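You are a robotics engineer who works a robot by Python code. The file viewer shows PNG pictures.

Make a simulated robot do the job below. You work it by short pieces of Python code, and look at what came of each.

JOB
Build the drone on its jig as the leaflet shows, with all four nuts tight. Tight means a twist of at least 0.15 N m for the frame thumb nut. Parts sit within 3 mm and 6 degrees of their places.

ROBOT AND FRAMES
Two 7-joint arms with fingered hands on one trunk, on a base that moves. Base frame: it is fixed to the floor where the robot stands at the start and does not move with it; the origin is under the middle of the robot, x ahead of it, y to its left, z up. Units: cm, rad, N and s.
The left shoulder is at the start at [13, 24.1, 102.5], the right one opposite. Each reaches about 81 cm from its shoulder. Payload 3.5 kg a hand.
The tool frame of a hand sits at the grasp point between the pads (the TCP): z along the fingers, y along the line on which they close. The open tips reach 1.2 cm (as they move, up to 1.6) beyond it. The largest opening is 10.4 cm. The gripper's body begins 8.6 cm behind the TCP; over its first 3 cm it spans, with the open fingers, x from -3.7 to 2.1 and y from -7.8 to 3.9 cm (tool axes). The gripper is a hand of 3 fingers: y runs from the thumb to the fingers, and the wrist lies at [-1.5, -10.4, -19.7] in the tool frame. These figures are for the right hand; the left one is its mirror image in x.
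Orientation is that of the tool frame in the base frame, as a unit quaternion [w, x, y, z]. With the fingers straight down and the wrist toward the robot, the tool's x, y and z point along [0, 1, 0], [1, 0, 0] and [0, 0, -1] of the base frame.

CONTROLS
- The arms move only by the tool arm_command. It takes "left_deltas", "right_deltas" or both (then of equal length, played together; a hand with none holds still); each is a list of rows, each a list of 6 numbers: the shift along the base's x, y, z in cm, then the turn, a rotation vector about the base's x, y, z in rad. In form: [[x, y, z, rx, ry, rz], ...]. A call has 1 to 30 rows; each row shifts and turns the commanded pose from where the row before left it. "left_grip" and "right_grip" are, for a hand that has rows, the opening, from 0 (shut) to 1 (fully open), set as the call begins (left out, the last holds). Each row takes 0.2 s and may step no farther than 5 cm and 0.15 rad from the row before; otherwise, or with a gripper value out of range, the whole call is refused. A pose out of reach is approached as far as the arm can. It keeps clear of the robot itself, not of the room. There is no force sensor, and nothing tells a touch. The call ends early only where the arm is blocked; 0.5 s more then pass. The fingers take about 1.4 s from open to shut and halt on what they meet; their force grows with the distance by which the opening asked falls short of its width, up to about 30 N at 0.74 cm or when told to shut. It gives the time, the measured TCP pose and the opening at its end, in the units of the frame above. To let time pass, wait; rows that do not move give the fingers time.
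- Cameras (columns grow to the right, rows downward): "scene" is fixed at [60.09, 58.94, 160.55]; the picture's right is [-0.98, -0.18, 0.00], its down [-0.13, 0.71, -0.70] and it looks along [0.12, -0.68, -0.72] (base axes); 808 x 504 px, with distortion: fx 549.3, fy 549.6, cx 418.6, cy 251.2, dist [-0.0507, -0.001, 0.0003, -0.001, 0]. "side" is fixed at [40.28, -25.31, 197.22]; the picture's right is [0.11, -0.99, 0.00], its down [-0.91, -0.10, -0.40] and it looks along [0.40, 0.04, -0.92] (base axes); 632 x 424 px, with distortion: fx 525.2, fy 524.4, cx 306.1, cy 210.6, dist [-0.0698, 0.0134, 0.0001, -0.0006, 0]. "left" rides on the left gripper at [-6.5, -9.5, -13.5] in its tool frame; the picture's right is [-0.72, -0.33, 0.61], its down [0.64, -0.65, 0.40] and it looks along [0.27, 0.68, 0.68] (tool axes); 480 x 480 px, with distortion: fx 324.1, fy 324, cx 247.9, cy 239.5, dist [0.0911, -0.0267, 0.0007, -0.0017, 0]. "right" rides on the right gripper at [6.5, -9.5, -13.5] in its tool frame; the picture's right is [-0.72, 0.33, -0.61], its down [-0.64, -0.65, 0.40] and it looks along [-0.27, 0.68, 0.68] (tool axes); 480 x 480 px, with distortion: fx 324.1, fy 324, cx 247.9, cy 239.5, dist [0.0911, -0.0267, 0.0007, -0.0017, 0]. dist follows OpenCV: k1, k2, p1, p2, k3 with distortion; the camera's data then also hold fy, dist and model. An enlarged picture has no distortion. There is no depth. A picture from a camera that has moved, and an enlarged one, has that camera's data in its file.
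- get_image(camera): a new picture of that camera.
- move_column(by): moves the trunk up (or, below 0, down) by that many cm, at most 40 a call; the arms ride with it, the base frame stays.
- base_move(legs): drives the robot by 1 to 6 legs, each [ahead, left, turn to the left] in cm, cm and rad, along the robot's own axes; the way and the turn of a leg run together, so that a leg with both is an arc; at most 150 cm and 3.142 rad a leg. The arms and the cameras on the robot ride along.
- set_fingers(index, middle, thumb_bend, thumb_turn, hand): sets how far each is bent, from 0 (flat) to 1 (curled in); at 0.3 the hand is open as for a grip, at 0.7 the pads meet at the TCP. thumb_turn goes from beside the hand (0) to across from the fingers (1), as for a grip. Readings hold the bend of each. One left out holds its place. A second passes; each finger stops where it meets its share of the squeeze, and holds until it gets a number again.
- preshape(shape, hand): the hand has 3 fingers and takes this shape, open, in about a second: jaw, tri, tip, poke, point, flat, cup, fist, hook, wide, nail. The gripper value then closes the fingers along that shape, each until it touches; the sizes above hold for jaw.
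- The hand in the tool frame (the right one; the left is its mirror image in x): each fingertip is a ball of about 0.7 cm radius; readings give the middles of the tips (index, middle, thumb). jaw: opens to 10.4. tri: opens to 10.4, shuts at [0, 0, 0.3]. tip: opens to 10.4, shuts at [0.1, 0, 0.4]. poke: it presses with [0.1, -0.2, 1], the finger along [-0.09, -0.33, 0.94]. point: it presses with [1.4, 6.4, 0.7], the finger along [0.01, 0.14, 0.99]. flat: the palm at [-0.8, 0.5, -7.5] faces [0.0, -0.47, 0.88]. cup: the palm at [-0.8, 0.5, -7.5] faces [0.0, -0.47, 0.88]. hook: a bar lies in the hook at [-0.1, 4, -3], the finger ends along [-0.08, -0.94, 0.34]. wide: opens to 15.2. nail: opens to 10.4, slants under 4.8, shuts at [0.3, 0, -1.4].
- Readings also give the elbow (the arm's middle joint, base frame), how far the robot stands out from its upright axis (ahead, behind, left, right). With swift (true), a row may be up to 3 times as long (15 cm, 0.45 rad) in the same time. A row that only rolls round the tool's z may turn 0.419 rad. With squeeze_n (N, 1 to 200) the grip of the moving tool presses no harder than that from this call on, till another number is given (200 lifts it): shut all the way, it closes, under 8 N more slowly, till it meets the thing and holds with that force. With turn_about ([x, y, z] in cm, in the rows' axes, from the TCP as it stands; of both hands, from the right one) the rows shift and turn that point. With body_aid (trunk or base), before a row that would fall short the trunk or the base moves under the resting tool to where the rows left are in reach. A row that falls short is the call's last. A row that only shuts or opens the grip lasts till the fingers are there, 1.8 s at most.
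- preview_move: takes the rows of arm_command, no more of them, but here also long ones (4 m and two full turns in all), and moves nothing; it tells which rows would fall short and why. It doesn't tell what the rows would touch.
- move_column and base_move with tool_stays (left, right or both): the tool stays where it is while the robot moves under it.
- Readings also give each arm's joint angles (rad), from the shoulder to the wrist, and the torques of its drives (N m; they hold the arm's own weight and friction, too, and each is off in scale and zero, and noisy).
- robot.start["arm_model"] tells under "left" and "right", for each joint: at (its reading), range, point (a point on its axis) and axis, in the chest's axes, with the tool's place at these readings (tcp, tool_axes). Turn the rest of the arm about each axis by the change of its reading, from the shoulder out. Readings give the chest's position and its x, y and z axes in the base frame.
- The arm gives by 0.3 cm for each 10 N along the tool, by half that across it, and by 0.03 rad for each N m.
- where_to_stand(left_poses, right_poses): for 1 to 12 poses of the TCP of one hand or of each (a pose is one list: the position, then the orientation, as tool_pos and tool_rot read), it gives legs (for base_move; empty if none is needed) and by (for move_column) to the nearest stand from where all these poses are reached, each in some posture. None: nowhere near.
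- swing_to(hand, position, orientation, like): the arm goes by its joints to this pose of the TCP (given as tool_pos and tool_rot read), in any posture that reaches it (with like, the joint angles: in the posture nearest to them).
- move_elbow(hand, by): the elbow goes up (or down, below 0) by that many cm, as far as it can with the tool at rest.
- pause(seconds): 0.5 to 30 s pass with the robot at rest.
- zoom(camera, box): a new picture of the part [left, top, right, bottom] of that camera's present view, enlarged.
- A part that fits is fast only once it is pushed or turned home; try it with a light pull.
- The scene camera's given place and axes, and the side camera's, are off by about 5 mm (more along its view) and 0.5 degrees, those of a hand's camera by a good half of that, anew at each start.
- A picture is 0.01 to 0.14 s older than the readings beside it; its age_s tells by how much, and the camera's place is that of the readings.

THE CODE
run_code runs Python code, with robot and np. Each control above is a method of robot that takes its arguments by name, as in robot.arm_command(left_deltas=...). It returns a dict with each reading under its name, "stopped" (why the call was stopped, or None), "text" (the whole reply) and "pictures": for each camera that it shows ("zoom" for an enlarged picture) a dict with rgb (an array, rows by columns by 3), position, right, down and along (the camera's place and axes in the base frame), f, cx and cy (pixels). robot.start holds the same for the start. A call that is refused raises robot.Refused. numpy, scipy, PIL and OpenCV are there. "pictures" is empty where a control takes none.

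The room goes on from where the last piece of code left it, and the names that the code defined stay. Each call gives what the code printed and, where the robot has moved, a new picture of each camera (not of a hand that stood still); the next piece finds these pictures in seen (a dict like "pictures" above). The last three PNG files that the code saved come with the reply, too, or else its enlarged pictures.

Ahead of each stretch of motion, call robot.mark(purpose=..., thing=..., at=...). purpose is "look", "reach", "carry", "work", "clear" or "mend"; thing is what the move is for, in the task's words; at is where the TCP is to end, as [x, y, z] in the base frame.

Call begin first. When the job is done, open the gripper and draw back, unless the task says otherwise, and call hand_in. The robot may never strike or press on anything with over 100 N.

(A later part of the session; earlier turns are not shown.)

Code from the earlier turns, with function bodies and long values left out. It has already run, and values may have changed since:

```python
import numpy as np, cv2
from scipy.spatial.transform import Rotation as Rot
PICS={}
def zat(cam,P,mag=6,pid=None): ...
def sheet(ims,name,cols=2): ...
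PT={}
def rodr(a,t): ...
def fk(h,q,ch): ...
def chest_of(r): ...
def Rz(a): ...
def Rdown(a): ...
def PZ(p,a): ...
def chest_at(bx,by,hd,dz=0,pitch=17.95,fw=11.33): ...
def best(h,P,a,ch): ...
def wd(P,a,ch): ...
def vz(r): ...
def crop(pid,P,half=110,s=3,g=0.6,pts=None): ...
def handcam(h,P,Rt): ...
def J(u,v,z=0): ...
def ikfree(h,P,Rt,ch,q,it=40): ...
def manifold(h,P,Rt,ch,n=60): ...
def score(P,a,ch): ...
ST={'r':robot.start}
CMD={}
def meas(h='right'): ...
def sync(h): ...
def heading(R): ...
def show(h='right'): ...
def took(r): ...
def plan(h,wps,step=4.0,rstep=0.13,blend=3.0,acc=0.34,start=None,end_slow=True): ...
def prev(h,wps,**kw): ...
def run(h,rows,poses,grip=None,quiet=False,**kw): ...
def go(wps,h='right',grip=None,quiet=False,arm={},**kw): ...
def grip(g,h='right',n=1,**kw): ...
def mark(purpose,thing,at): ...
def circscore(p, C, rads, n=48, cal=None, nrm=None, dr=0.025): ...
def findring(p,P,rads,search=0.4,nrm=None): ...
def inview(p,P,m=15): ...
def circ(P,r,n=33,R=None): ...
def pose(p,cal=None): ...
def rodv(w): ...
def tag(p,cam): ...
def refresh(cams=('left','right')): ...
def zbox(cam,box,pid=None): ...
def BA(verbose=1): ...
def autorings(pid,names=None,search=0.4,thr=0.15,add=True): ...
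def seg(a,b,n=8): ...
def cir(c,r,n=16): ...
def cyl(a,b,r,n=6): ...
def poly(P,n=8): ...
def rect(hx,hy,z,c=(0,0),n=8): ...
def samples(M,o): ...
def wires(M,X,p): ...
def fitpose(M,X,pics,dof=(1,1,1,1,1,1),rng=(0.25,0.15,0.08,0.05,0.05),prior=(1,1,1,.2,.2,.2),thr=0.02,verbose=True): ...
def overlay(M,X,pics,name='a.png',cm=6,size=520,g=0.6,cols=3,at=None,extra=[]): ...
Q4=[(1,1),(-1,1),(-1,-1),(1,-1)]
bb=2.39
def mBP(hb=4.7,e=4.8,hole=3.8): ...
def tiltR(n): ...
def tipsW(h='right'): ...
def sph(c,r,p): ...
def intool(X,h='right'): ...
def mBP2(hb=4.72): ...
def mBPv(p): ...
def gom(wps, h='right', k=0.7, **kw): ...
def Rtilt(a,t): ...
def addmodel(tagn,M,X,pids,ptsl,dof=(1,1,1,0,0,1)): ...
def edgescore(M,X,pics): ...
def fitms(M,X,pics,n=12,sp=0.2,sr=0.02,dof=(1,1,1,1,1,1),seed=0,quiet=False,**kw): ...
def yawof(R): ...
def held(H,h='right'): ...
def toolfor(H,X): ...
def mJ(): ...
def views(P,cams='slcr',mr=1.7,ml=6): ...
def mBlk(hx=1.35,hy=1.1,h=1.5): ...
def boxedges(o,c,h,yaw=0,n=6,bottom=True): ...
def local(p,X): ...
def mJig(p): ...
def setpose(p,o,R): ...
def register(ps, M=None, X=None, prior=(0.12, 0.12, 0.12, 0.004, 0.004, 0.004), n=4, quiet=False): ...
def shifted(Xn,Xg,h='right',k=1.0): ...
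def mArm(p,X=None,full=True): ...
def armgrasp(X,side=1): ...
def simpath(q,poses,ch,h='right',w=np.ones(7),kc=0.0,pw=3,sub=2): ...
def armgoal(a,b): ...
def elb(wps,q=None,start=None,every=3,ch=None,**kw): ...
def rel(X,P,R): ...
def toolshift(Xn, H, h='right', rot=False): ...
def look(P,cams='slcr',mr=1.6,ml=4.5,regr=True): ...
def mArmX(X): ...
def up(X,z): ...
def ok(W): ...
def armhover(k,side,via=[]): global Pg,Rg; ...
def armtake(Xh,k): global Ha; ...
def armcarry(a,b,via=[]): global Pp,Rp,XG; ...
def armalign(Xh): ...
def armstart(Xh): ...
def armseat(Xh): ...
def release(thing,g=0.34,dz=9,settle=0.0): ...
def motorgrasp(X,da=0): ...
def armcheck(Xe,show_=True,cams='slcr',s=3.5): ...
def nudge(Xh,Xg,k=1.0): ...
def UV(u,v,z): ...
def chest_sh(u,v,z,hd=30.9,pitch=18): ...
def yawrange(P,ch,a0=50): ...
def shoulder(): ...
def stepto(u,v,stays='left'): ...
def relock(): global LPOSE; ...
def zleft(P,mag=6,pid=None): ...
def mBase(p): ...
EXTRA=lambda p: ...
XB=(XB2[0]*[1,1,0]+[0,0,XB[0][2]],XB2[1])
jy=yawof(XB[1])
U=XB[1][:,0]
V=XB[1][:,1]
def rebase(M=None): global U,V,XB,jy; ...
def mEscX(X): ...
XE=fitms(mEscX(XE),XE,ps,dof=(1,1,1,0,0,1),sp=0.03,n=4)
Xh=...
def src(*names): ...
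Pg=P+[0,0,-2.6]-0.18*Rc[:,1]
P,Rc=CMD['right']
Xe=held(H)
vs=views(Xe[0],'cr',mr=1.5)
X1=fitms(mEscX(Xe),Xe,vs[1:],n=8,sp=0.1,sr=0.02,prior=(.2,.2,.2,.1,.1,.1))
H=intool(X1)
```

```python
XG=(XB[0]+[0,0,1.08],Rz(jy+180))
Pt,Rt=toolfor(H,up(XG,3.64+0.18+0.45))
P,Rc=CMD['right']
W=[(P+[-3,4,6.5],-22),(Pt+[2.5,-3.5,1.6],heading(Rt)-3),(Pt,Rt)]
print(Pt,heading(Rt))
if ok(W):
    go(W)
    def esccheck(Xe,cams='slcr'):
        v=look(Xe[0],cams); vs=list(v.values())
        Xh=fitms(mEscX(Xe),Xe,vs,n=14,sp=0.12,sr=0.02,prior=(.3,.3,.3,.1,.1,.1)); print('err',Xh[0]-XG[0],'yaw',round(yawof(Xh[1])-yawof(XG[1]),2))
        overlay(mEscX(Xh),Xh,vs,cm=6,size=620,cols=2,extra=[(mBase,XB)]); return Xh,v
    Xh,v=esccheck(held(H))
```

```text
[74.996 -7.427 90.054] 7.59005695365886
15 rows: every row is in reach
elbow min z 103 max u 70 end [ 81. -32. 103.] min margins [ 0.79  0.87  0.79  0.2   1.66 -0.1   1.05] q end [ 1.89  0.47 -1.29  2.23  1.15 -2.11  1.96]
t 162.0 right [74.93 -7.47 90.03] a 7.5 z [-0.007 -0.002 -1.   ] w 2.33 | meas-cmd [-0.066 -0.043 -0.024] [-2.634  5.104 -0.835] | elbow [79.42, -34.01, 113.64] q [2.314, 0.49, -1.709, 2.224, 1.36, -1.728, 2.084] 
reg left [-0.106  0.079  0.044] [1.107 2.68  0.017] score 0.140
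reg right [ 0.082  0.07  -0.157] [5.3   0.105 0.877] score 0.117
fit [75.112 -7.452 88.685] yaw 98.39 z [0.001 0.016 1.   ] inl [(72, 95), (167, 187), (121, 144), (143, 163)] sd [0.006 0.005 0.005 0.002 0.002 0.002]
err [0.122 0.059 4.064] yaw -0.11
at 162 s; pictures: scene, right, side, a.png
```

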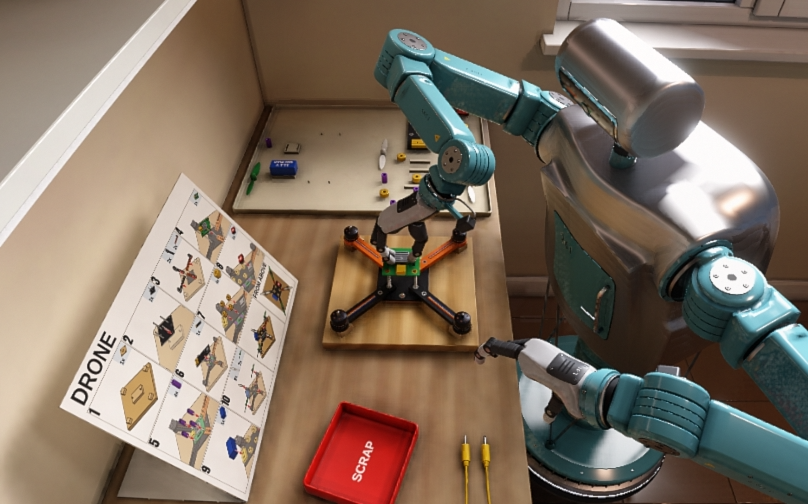

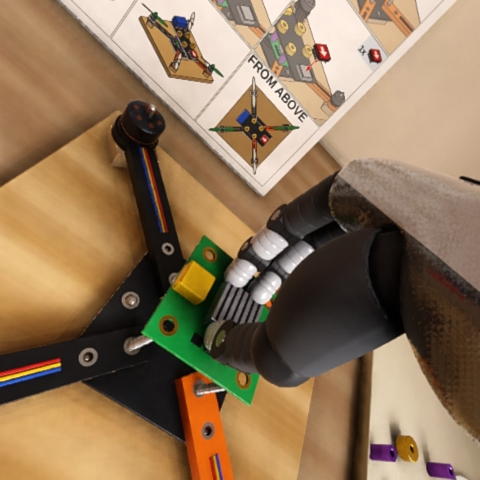

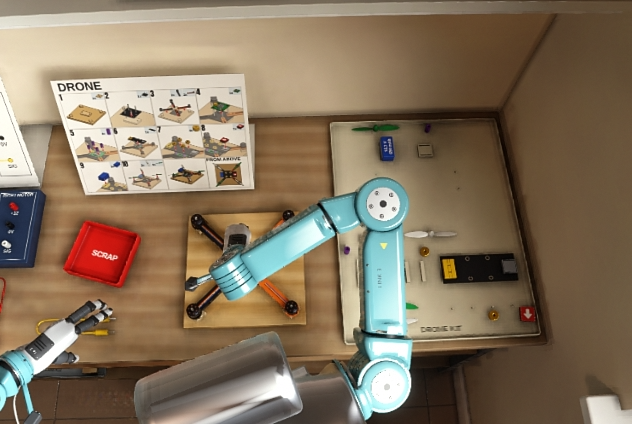

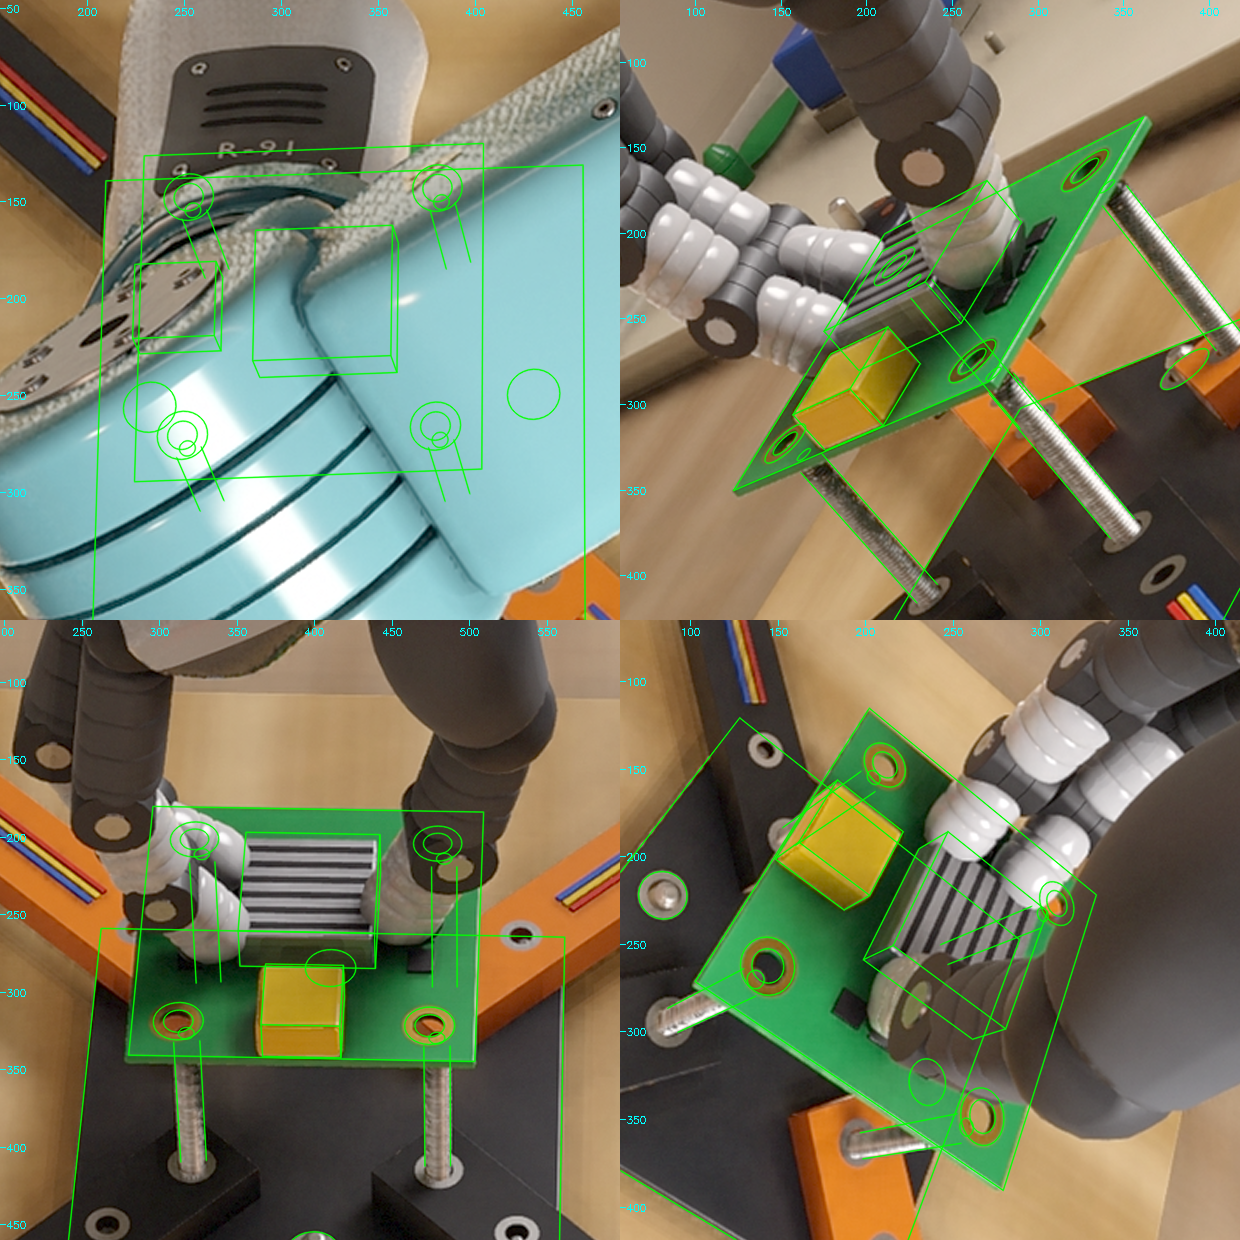

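```python
H=intool(Xh)
go([nudge(Xh,up(XG,3.95))])
Xh,v=esccheck(held(H),'lcr')
```

```text
t 162.6 right [74.72 -7.38 89.89] a 7.5 z [-0.007 -0.002 -1.   ] w 2.33 | meas-cmd [-0.153  0.106 -0.051] [-2.634  5.104 -0.835] | elbow [79.2, -33.7, 113.36] q [2.313, 0.489, -1.709, 2.231, 1.358, -1.728, 2.093] 
reg left [-0.104  0.054  0.082] [1.79  1.148 0.518] score 0.132
reg right [0.14  0.079 0.041] [ 0.406 -1.531  4.431] score 0.117
fit [74.985 -7.48  88.662] yaw 98.71 z [-0.002  0.013  1.   ] inl [(166, 191), (126, 153), (141, 158)] sd [0.006 0.006 0.006 0.002 0.002 0.002]
err [-0.005  0.032  4.041] yaw 0.21
at 163 s; pictures: scene, side, a.png
```

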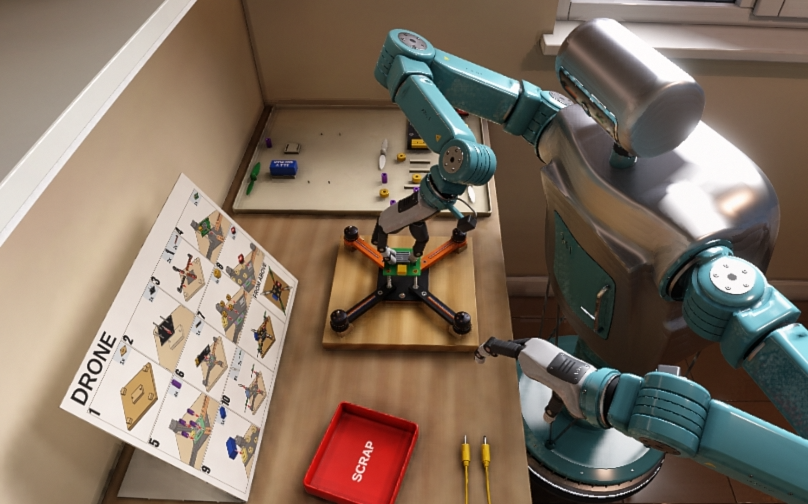

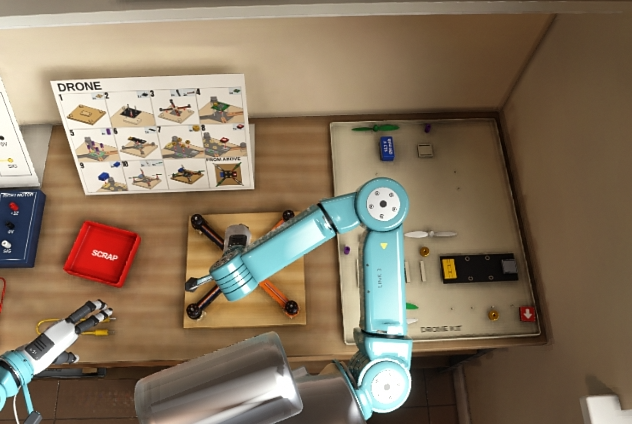

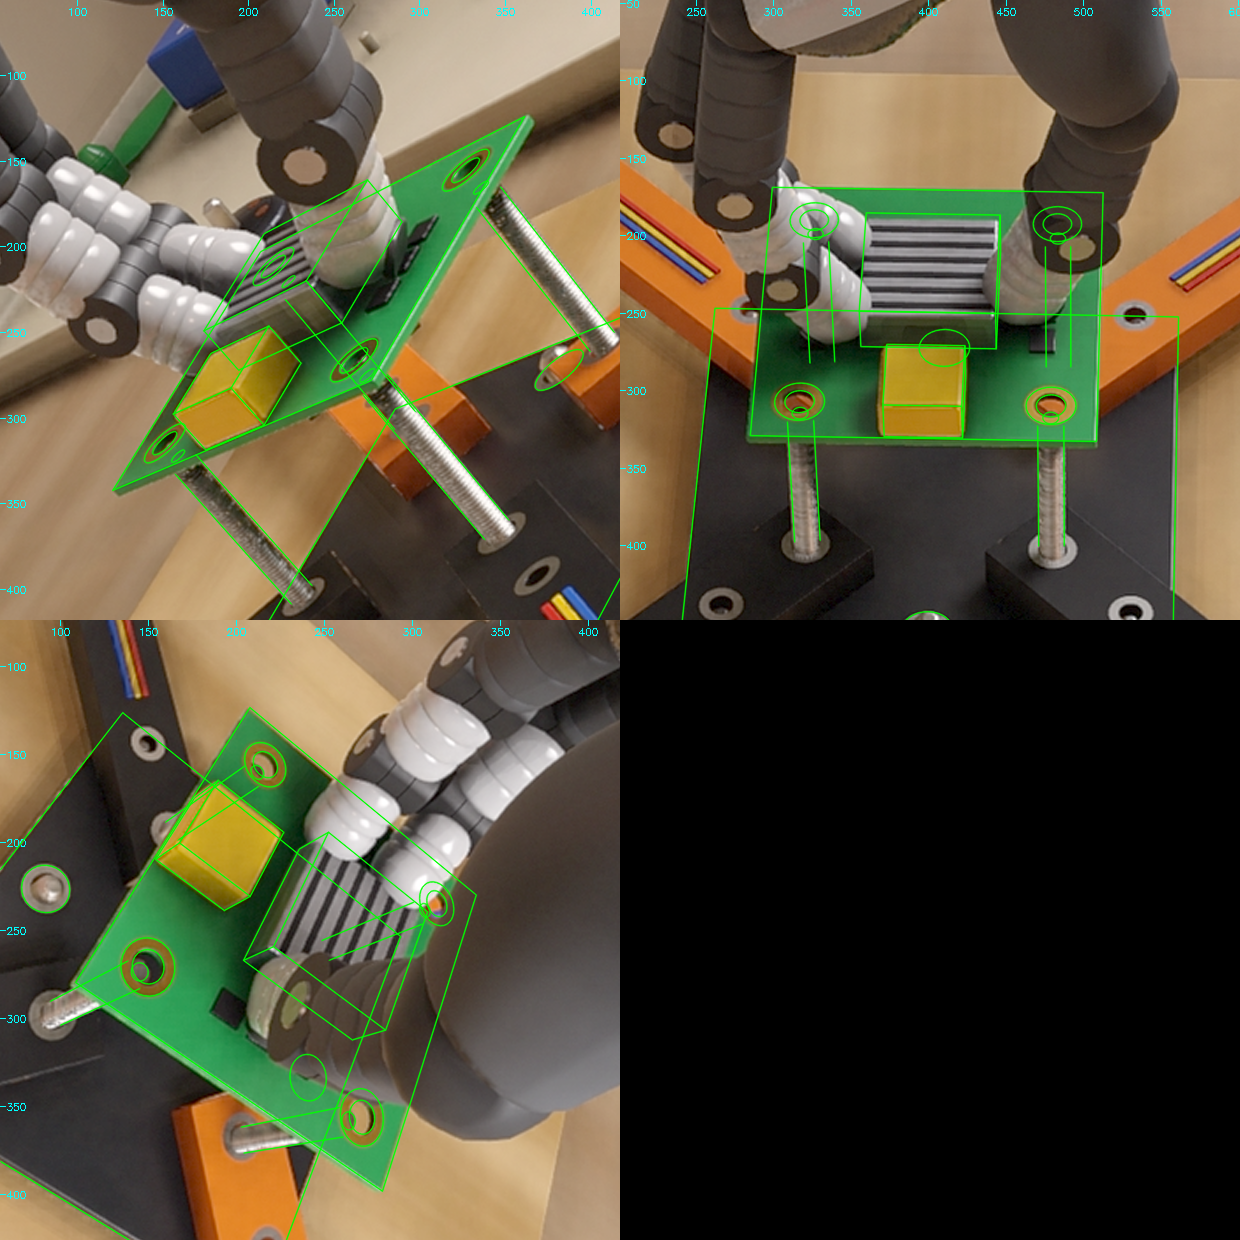

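```python
H=intool(Xh)
P,Rc=CMD['right']; go([(P+[0,-0.02,-0.75],None)],step=0.8)
Xh,v=esccheck(held(H),'lcr')
```

```text
t 163.5 right [74.76 -7.51 89.22] a 7.5 z [-0.007 -0.002 -1.   ] w 2.33 | meas-cmd [-0.113 -0.004  0.029] [-2.634  5.104 -0.835] | elbow [79.68, -33.76, 112.77] q [2.299, 0.489, -1.719, 2.238, 1.339, -1.723, 2.105] 
reg left [-0.023 -0.014  0.032] [-0.416  0.23   0.355] score 0.141
reg right [0.06  0.041 0.061] [ 0.585  4.859 -5.025] score 0.117
fit [74.96  -7.572 87.946] yaw 98.48 z [0.002 0.012 1.   ] inl [(151, 180), (108, 144), (138, 159)] sd [0.007 0.007 0.006 0.002 0.002 0.002]
err [-0.03  -0.06   3.325] yaw -0.03
at 164 s; pictures: scene, right, side, a.png
```

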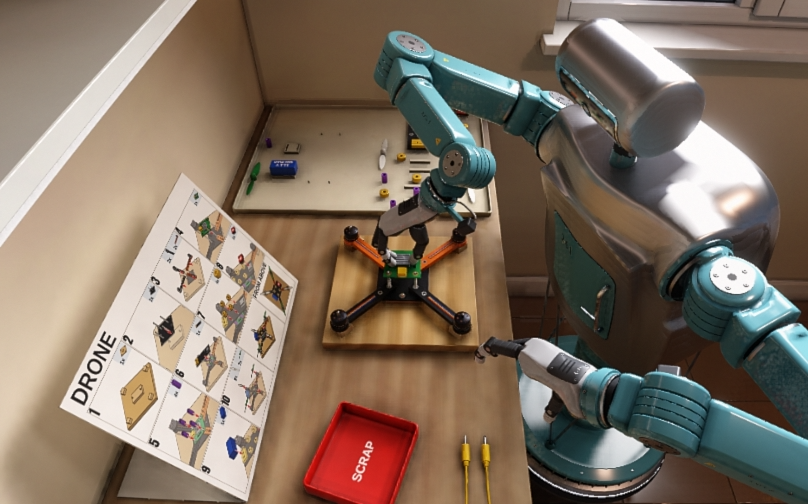

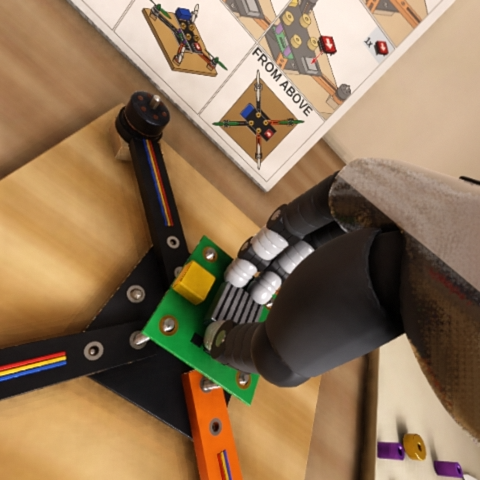

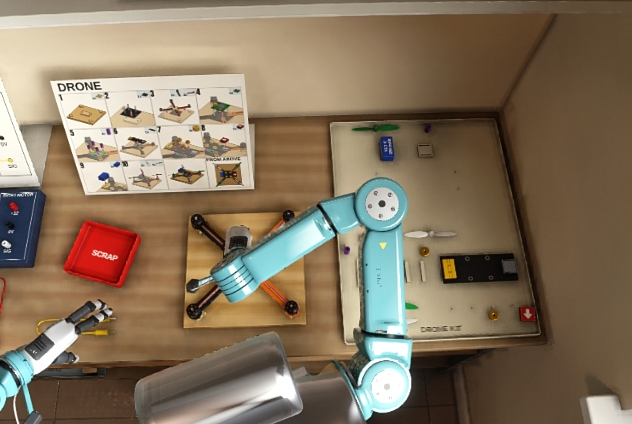

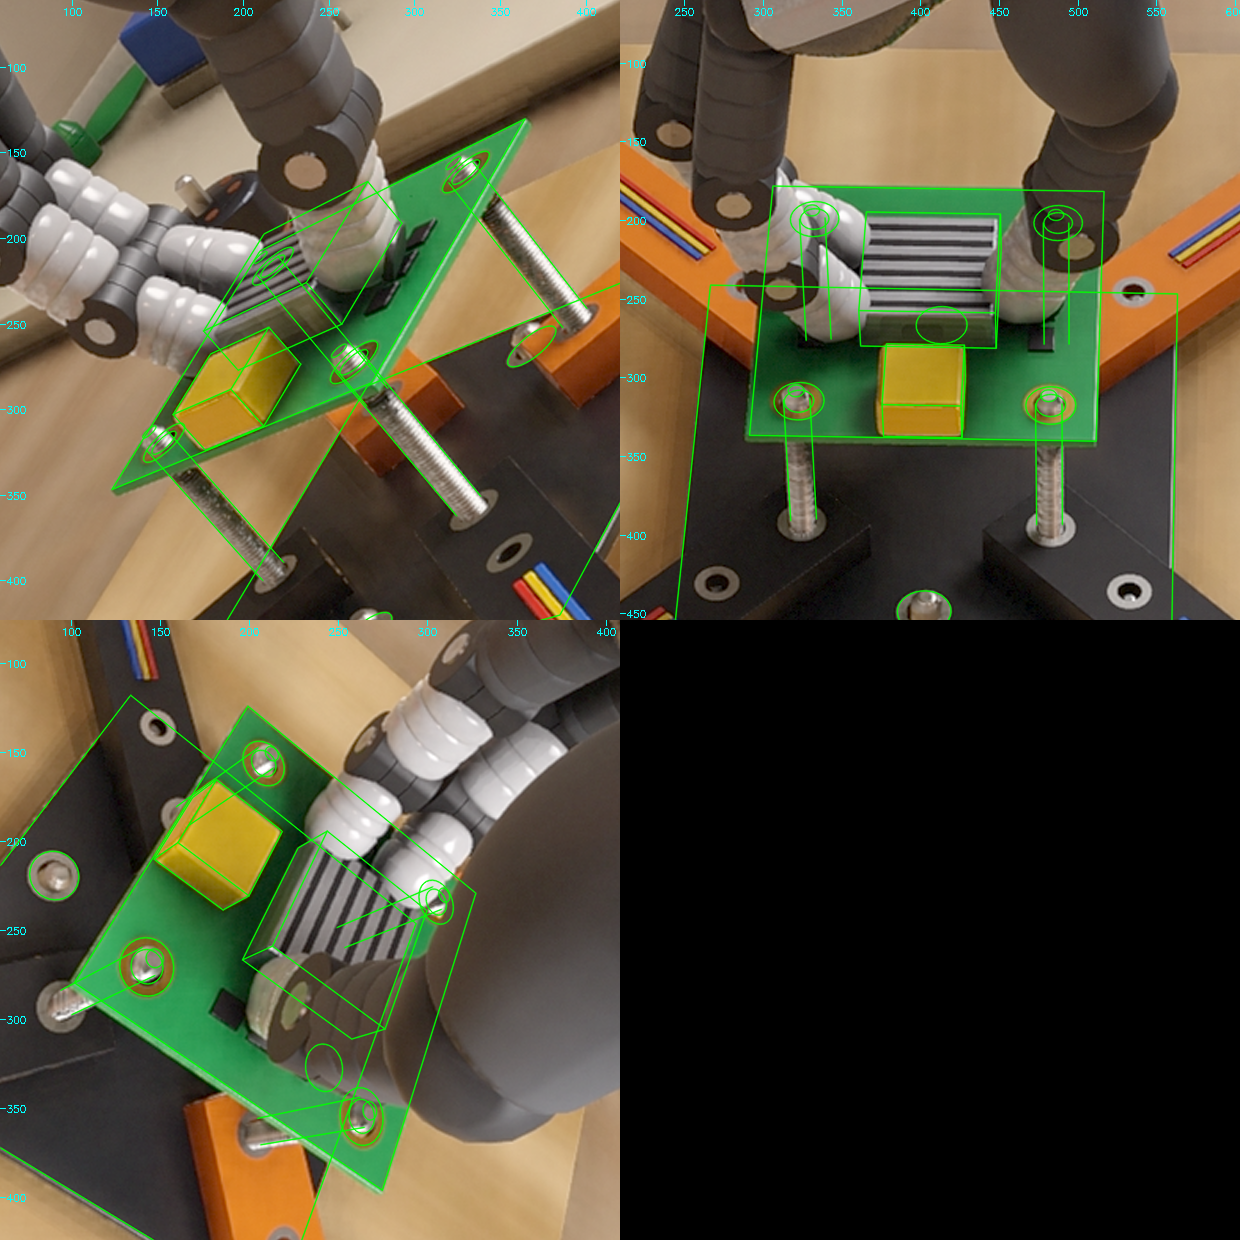

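```python
H=intool(Xh)
P,Rc=CMD['right']; go([(P+[0.02,0.04,-3.3],None)],step=1.2)
def mBase2(p):
    M=[]
    for a,b in Q4: M+=[cyl((a*bb,b*bb,1.3),(a*bb,b*bb,4.5),0.25,10),cir((a*bb,b*bb,4.72),0.15,8)]
    return M
Xh,v=esccheck(held(H),'lcr')
```

```text
t 164.9 right [74.88 -7.56 86.08] a 7.5 z [-0.007 -0.002 -1.   ] w 2.32 | meas-cmd [-0.013 -0.094  0.189] [-2.634  5.104 -0.835] | elbow [79.77, -33.16, 111.43] q [2.232, 0.482, -1.773, 2.262, 1.25, -1.707, 2.152] 
reg left [ 0.02   0.029 -0.012] [ 0.534  2.39  -0.792] score 0.143
reg right [-0.038  0.222  0.224] [-0.226 -4.118 -7.484] score 0.115
fit [74.974 -7.551 84.702] yaw 98.27 z [-0.002  0.012  1.   ] inl [(151, 177), (90, 140), (131, 163)] sd [0.007 0.007 0.007 0.002 0.002 0.002]
err [-0.015 -0.039  0.081] yaw -0.23
at 165 s; pictures: scene, right, side, a.png
```

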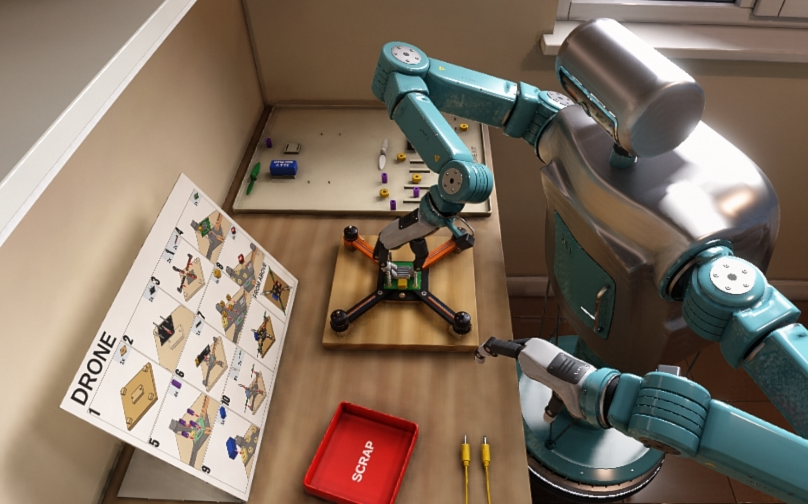

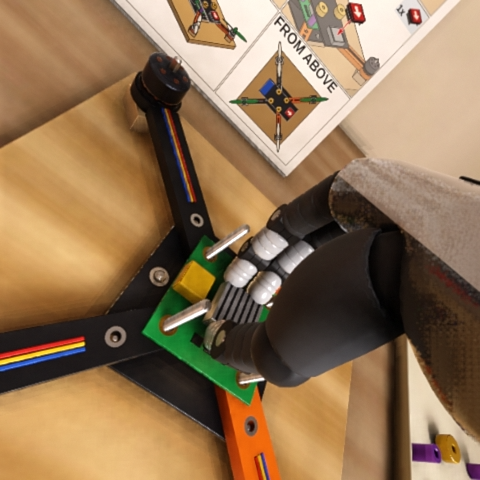

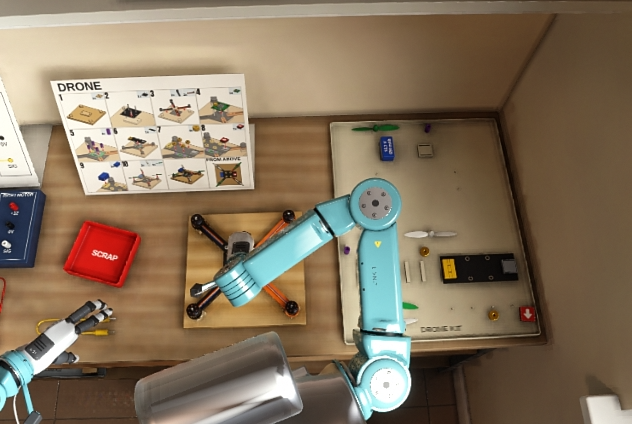

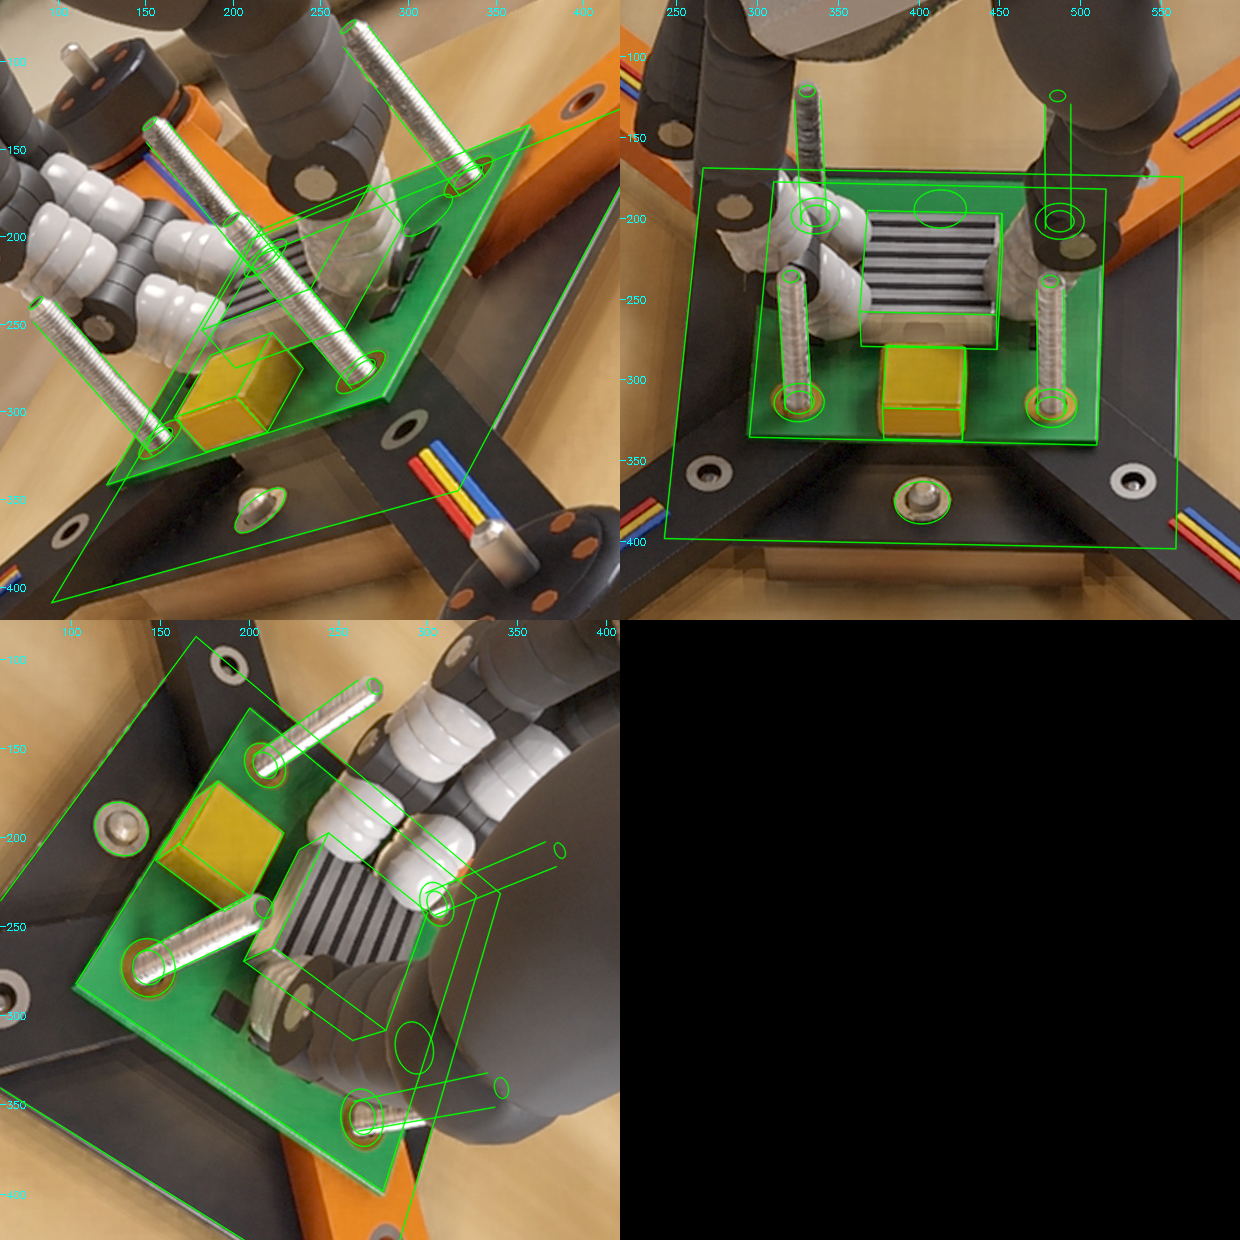

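```python
XESC=Xh
def inv(P,m=15): return [k for k,p in PICS.items() if p['cam'] in('side','scene') and inview(p,P,m) and p['f']>2000]
def mSp(r=0.6,h=2.2,ri=0.29):
    def f(p):
        return [cir((0,0,0),r,20),cir((0,0,0),ri,12),cyl((0,0,-h+0.1),(0,0,-0.1),r,8)]
    return f
for n in ['sp1','sp2','sp3','sp4','n1','n2','n3','n4']: print(n,PT[n],(PT[n]@U).round(1),(PT[n]@V).round(1),inv(PT[n]))
ims=[]
SP={}
for n in ['sp1','sp2','sp3','sp4']:
    ks=[k for k in inv(PT[n]) if k[0] in 'SC']
    X=fitms(mSp(),(PT[n],np.eye(3)),ks,dof=(1,1,1,0,0,0),n=8,sp=0.1); SP[n]=X[0]
    ks2=[[k for k in ks if k[0]==c][0] for c in 'SC']
    ims+=overlay(mSp(),X,ks2,name=None,cm=3.5,size=400)
sheet(ims,'a.png',4)
```

```text
sp1 [ 81.582 -30.406  82.993] 42.1 76.2 ['s5', 'c4', 'C_G2', 'S_O1', 'C_O1', 'S_n1', 'C_n1', 'C_n3']
sp2 [ 77.363 -35.711  82.994] 46.8 71.2 ['s5', 'c4', 'C_W1', 'C_G2', 'C_W2', 'C_O1', 'S_n1', 'C_n1', 'S_n3', 'C_n3']
sp3 [ 85.511 -39.473  82.979] 51.7 78.7 ['s3', 's5', 'c2', 'c4', 'C_esc', 'S_W1', 'C_W1', 'S_O1', 'C_O1', 'C_O2', 'S_n1', 'C_n1', 'S_n3', 'C_n3']
sp4 [117.321 -48.604  82.854] 65.4 108.8 ['s1', 'c1', 'C_bp', 'C_esc', 'S_bat', 'C_bat', 'S_sp4', 'C_sp4', 'C_G1', 'c14', 'c15']
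n1 [ 84.435 -34.338  82.183] 46.4 78.4 ['s3', 's5', 'c4', 'C_esc', 'C_W1', 'S_O1', 'C_O1', 'S_n1', 'C_n1', 'S_n3', 'C_n3']
n2 [ 78.243 -41.038  82.128] 52.2 71.3 ['s5', 'c2', 'c4', 'C_W1', 'C_G2', 'C_W2', 'C_O1', 'C_O2', 'S_n1', 'C_n1', 'S_n3', 'C_n3']
n3 [ 83.387 -48.511  82.07 ] 60.3 75.3 ['s5', 'c2', 'c4', 'C_tp', 'S_W1', 'C_W1', 'C_G2', 'C_O1', 'C_B2', 'C_O2', 'C_n1', 'S_n3', 'C_n3', 'C_n4']
n4 [ 69.966 -64.36   82.134] 74.0 59.7 ['s8', 'c2', 'C_tp', 'S_fc', 'C_fc', 'S_O2', 'C_O2', 'S_n4', 'C_n4']
fit [ 81.785 -30.499  82.496] yaw 0.00 z [0. 0. 1.] inl [(36, 46), (38, 48), (41, 46), (41, 48), (36, 46), (34, 43)] sd [0.007 0.01  0.014]
fit [ 77.538 -35.83   82.508] yaw 0.00 z [0. 0. 1.] inl [(33, 46), (38, 48), (38, 48), (41, 48), (43, 48), (39, 47), (40, 48), (39, 48)] sd [0.006 0.011 0.012]
fit [ 85.75  -39.612  82.507] yaw 0.00 z [0. 0. 1.] inl [(38, 46), (41, 48), (38, 46), (45, 48), (42, 46), (39, 46), (43, 48), (38, 46), (44, 48), (38, 46)] sd [0.006 0.008 0.011]
fit [117.699 -48.726  82.5  ] yaw 0.00 z [0. 0. 1.] inl [(40, 43), (40, 42), (41, 44), (39, 41), (43, 45), (37, 43), (39, 41)] sd [0.01  0.012 0.014]
at 165 s; pictures: a.png
```

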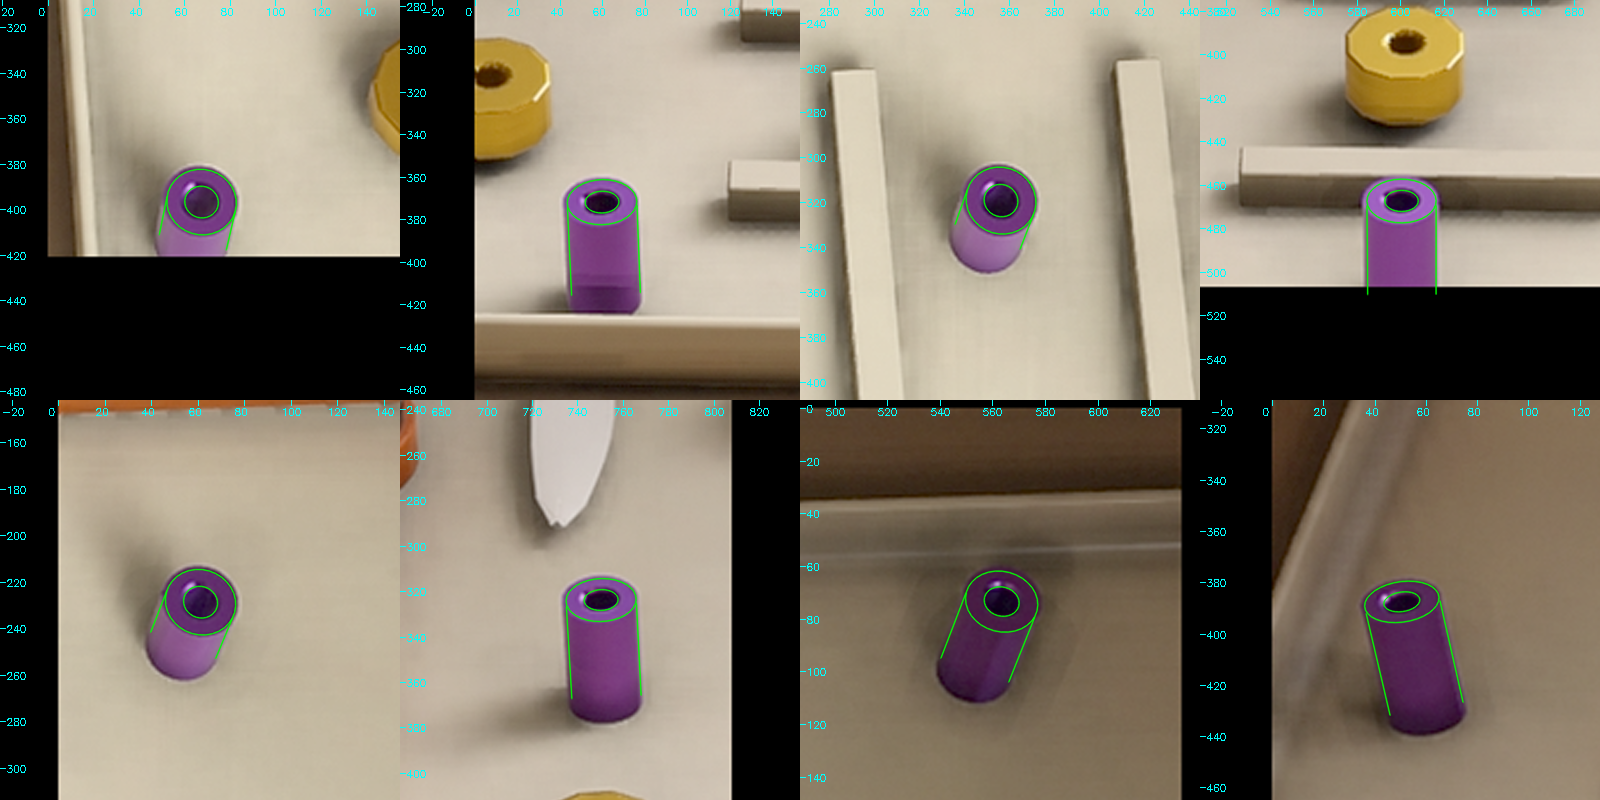

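```python
P=SP['sp4']
ps=zat('side',P+[2,0,0],5); pc=zat('scene',P+[2,0,0],5)
def uvline(v,z,u0=55,u1=76): return np.array([UV(u0,v,z),UV(u1,v,z)])
print(P@U,P@V)
L=[uvline(112,81.5),uvline(114,79.87),uvline(116,79.87)]
ims=[crop(p,P+[2,0,0],200,2,0.6,L) for p in (ps,pc)]
P=SP['sp1']; L=[np.array([UV(40.3,70,81.5),UV(40.3,82,81.5)])]
ims+=[crop(p,P,100,4,0.6,L) for p in (zat('side',P,6),zat('scene',P,6))]
sheet(ims,'a.png',2); print(P@U,P@V)
```

```text
65.59155853300344 109.2011055344618
42.25596230220402 76.3770005702569
at 165 s; pictures: a.png
```

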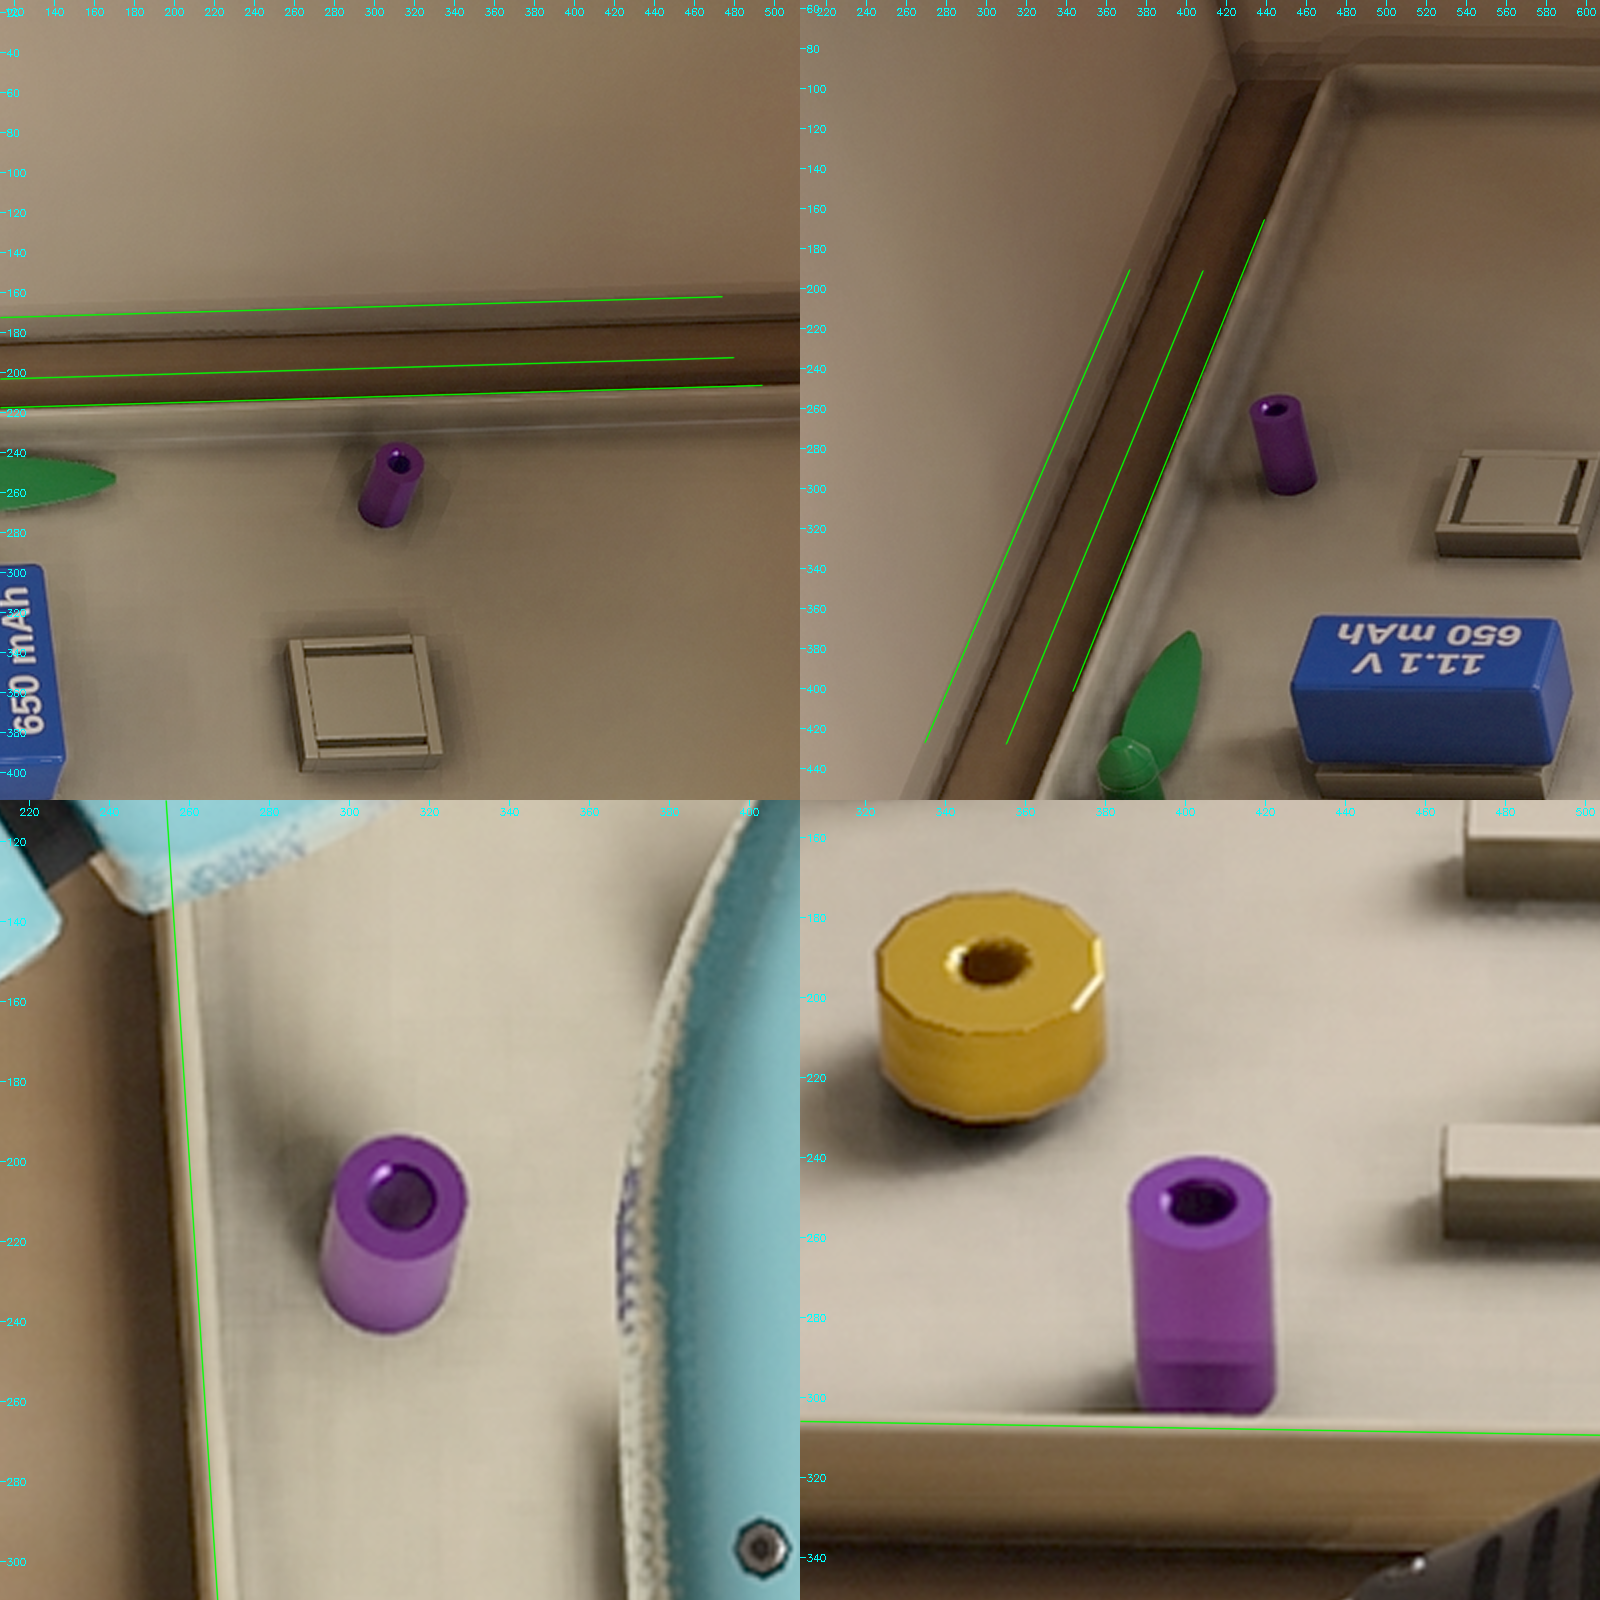

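```python
HS=np.array([-0.25,0.17,-0.25])   # spacer top centre in the tool frame when gripped
def sppose(T,a): R=Rdown(a); return T-R@HS,R
P,Rc=CMD['right']
Pg,Rg=sppose(SP['sp4']+[-0.2,0.05,0.1],-10)
W=[(P+[0,0,6.0],None),(P+[7,-7,7],4),(Pg+[-3,2.5,5],-10),(Pg+[0,0,2.2],Rg)]
r=prev('right',W+[(Pg,Rg)]); elb(W+[(Pg,Rg)]); print(r['text'][:600])
```

```text
20 rows: every row is in reach
elbow min z 100 max u 67 end [ 79. -49. 100.] min margins [0.7  0.89 0.84 0.26 1.5  0.19 0.87] q end [ 1.67  1.04 -1.07  0.69  1.04 -1.07  0.36]
every row is in reach
right fingertips at the last pose, as now bent (base frame): [[119.1, -48.1, 81.9], [119.0, -49.8, 82.0], [115.6, -48.1, 82.0]]
at 165 s; pictures: scene, side
```

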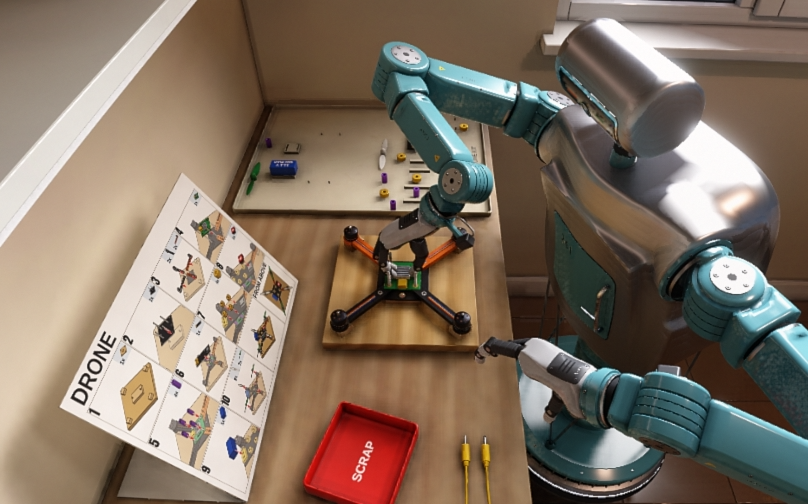

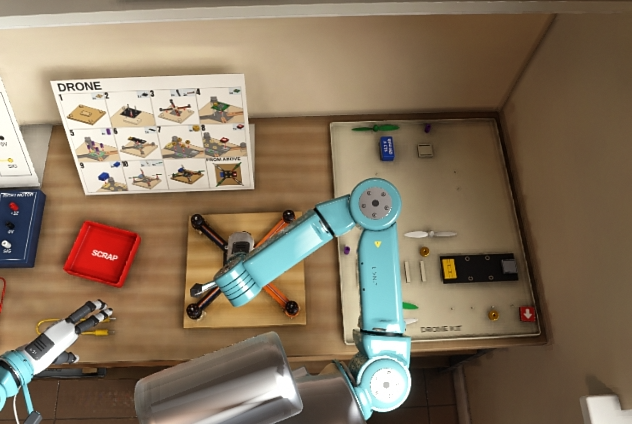

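```python
mark('clear','green board',P+[0,0,6.5]); grip(0.32)
mark('reach','spacer',Pg)
W=[(P+[0,0,6.3],None),(P+[7,-7,7],4),(Pg+[-3,2.5,5],-10),(Pg+[0,0,2.2],Rg)]
go(W,blend=2.0)
def mSpX(X,r=0.615,h=2.2,ri=0.3):
    def f(p):
        o=local(p,X); th=np.arctan2(o[1],o[0])+np.linspace(-1.3,1.3,7); B=np.c_[r*np.cos(th),r*np.sin(th),-h+0*th]
        return [cir((0,0,0),r,20),cir((0,0,0),ri,12),cyl((0,0,-h+0.1),(0,0,-0.1),r,10)]+[seg(B[i],B[i+1],2) for i in range(6)]
    return f
refresh(); X=(SP['sp4'],np.eye(3)); vs=views(X[0],'cr',mr=3)
X1=fitms(mSpX(X),(X[0]+[-0.2,0.05,0.1],X[1]),vs[1:],dof=(1,1,0,0,0,0),n=14,sp=0.25); print(intool(X1)[0])
ims=overlay(mSpX(X1),X1,vs,name=None,cm=5,size=700)
v2=views(XESC[0],'lc'); ims+=overlay(mEscX(XESC),XESC,v2,name=None,cm=6,size=700); sheet(ims,'a.png',2)
```

```text
t 166.3 right [74.87 -7.57 86.09] a 7.5 z [-0.007 -0.002 -1.   ] w 3.12 | meas-cmd [-0.023 -0.104  0.199] [-2.634  5.104 -0.835] | elbow [79.77, -33.16, 111.43] q [2.232, 0.482, -1.772, 2.264, 1.25, -1.707, 2.152] 
  tips [[0.61, 2.28, 0.41], [-1.14, 2.16, 0.25], [-0.03, -2.37, 0.27]] [0.58, 0.59, 0.58, 1.0]
t 170.7 right [117.38 -48.64  84.52] a -9.9 z [ 0.     0.003 -1.   ] w 3.34 | meas-cmd [ 0.005 -0.24  -0.03 ] [ 2.82  -0.247  1.669] | elbow [78.76, -49.3, 103.98] q [2.03, 1.056, -1.789, 0.674, 1.459, -0.956, 0.389] 
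fit [117.561 -48.616  82.6  ] yaw 0.00 z [0. 0. 1.] inl [(50, 64)] sd [0.009 0.009]
[0.049 0.174 1.92 ]
at 171 s; pictures: scene, right, side, a.png
```

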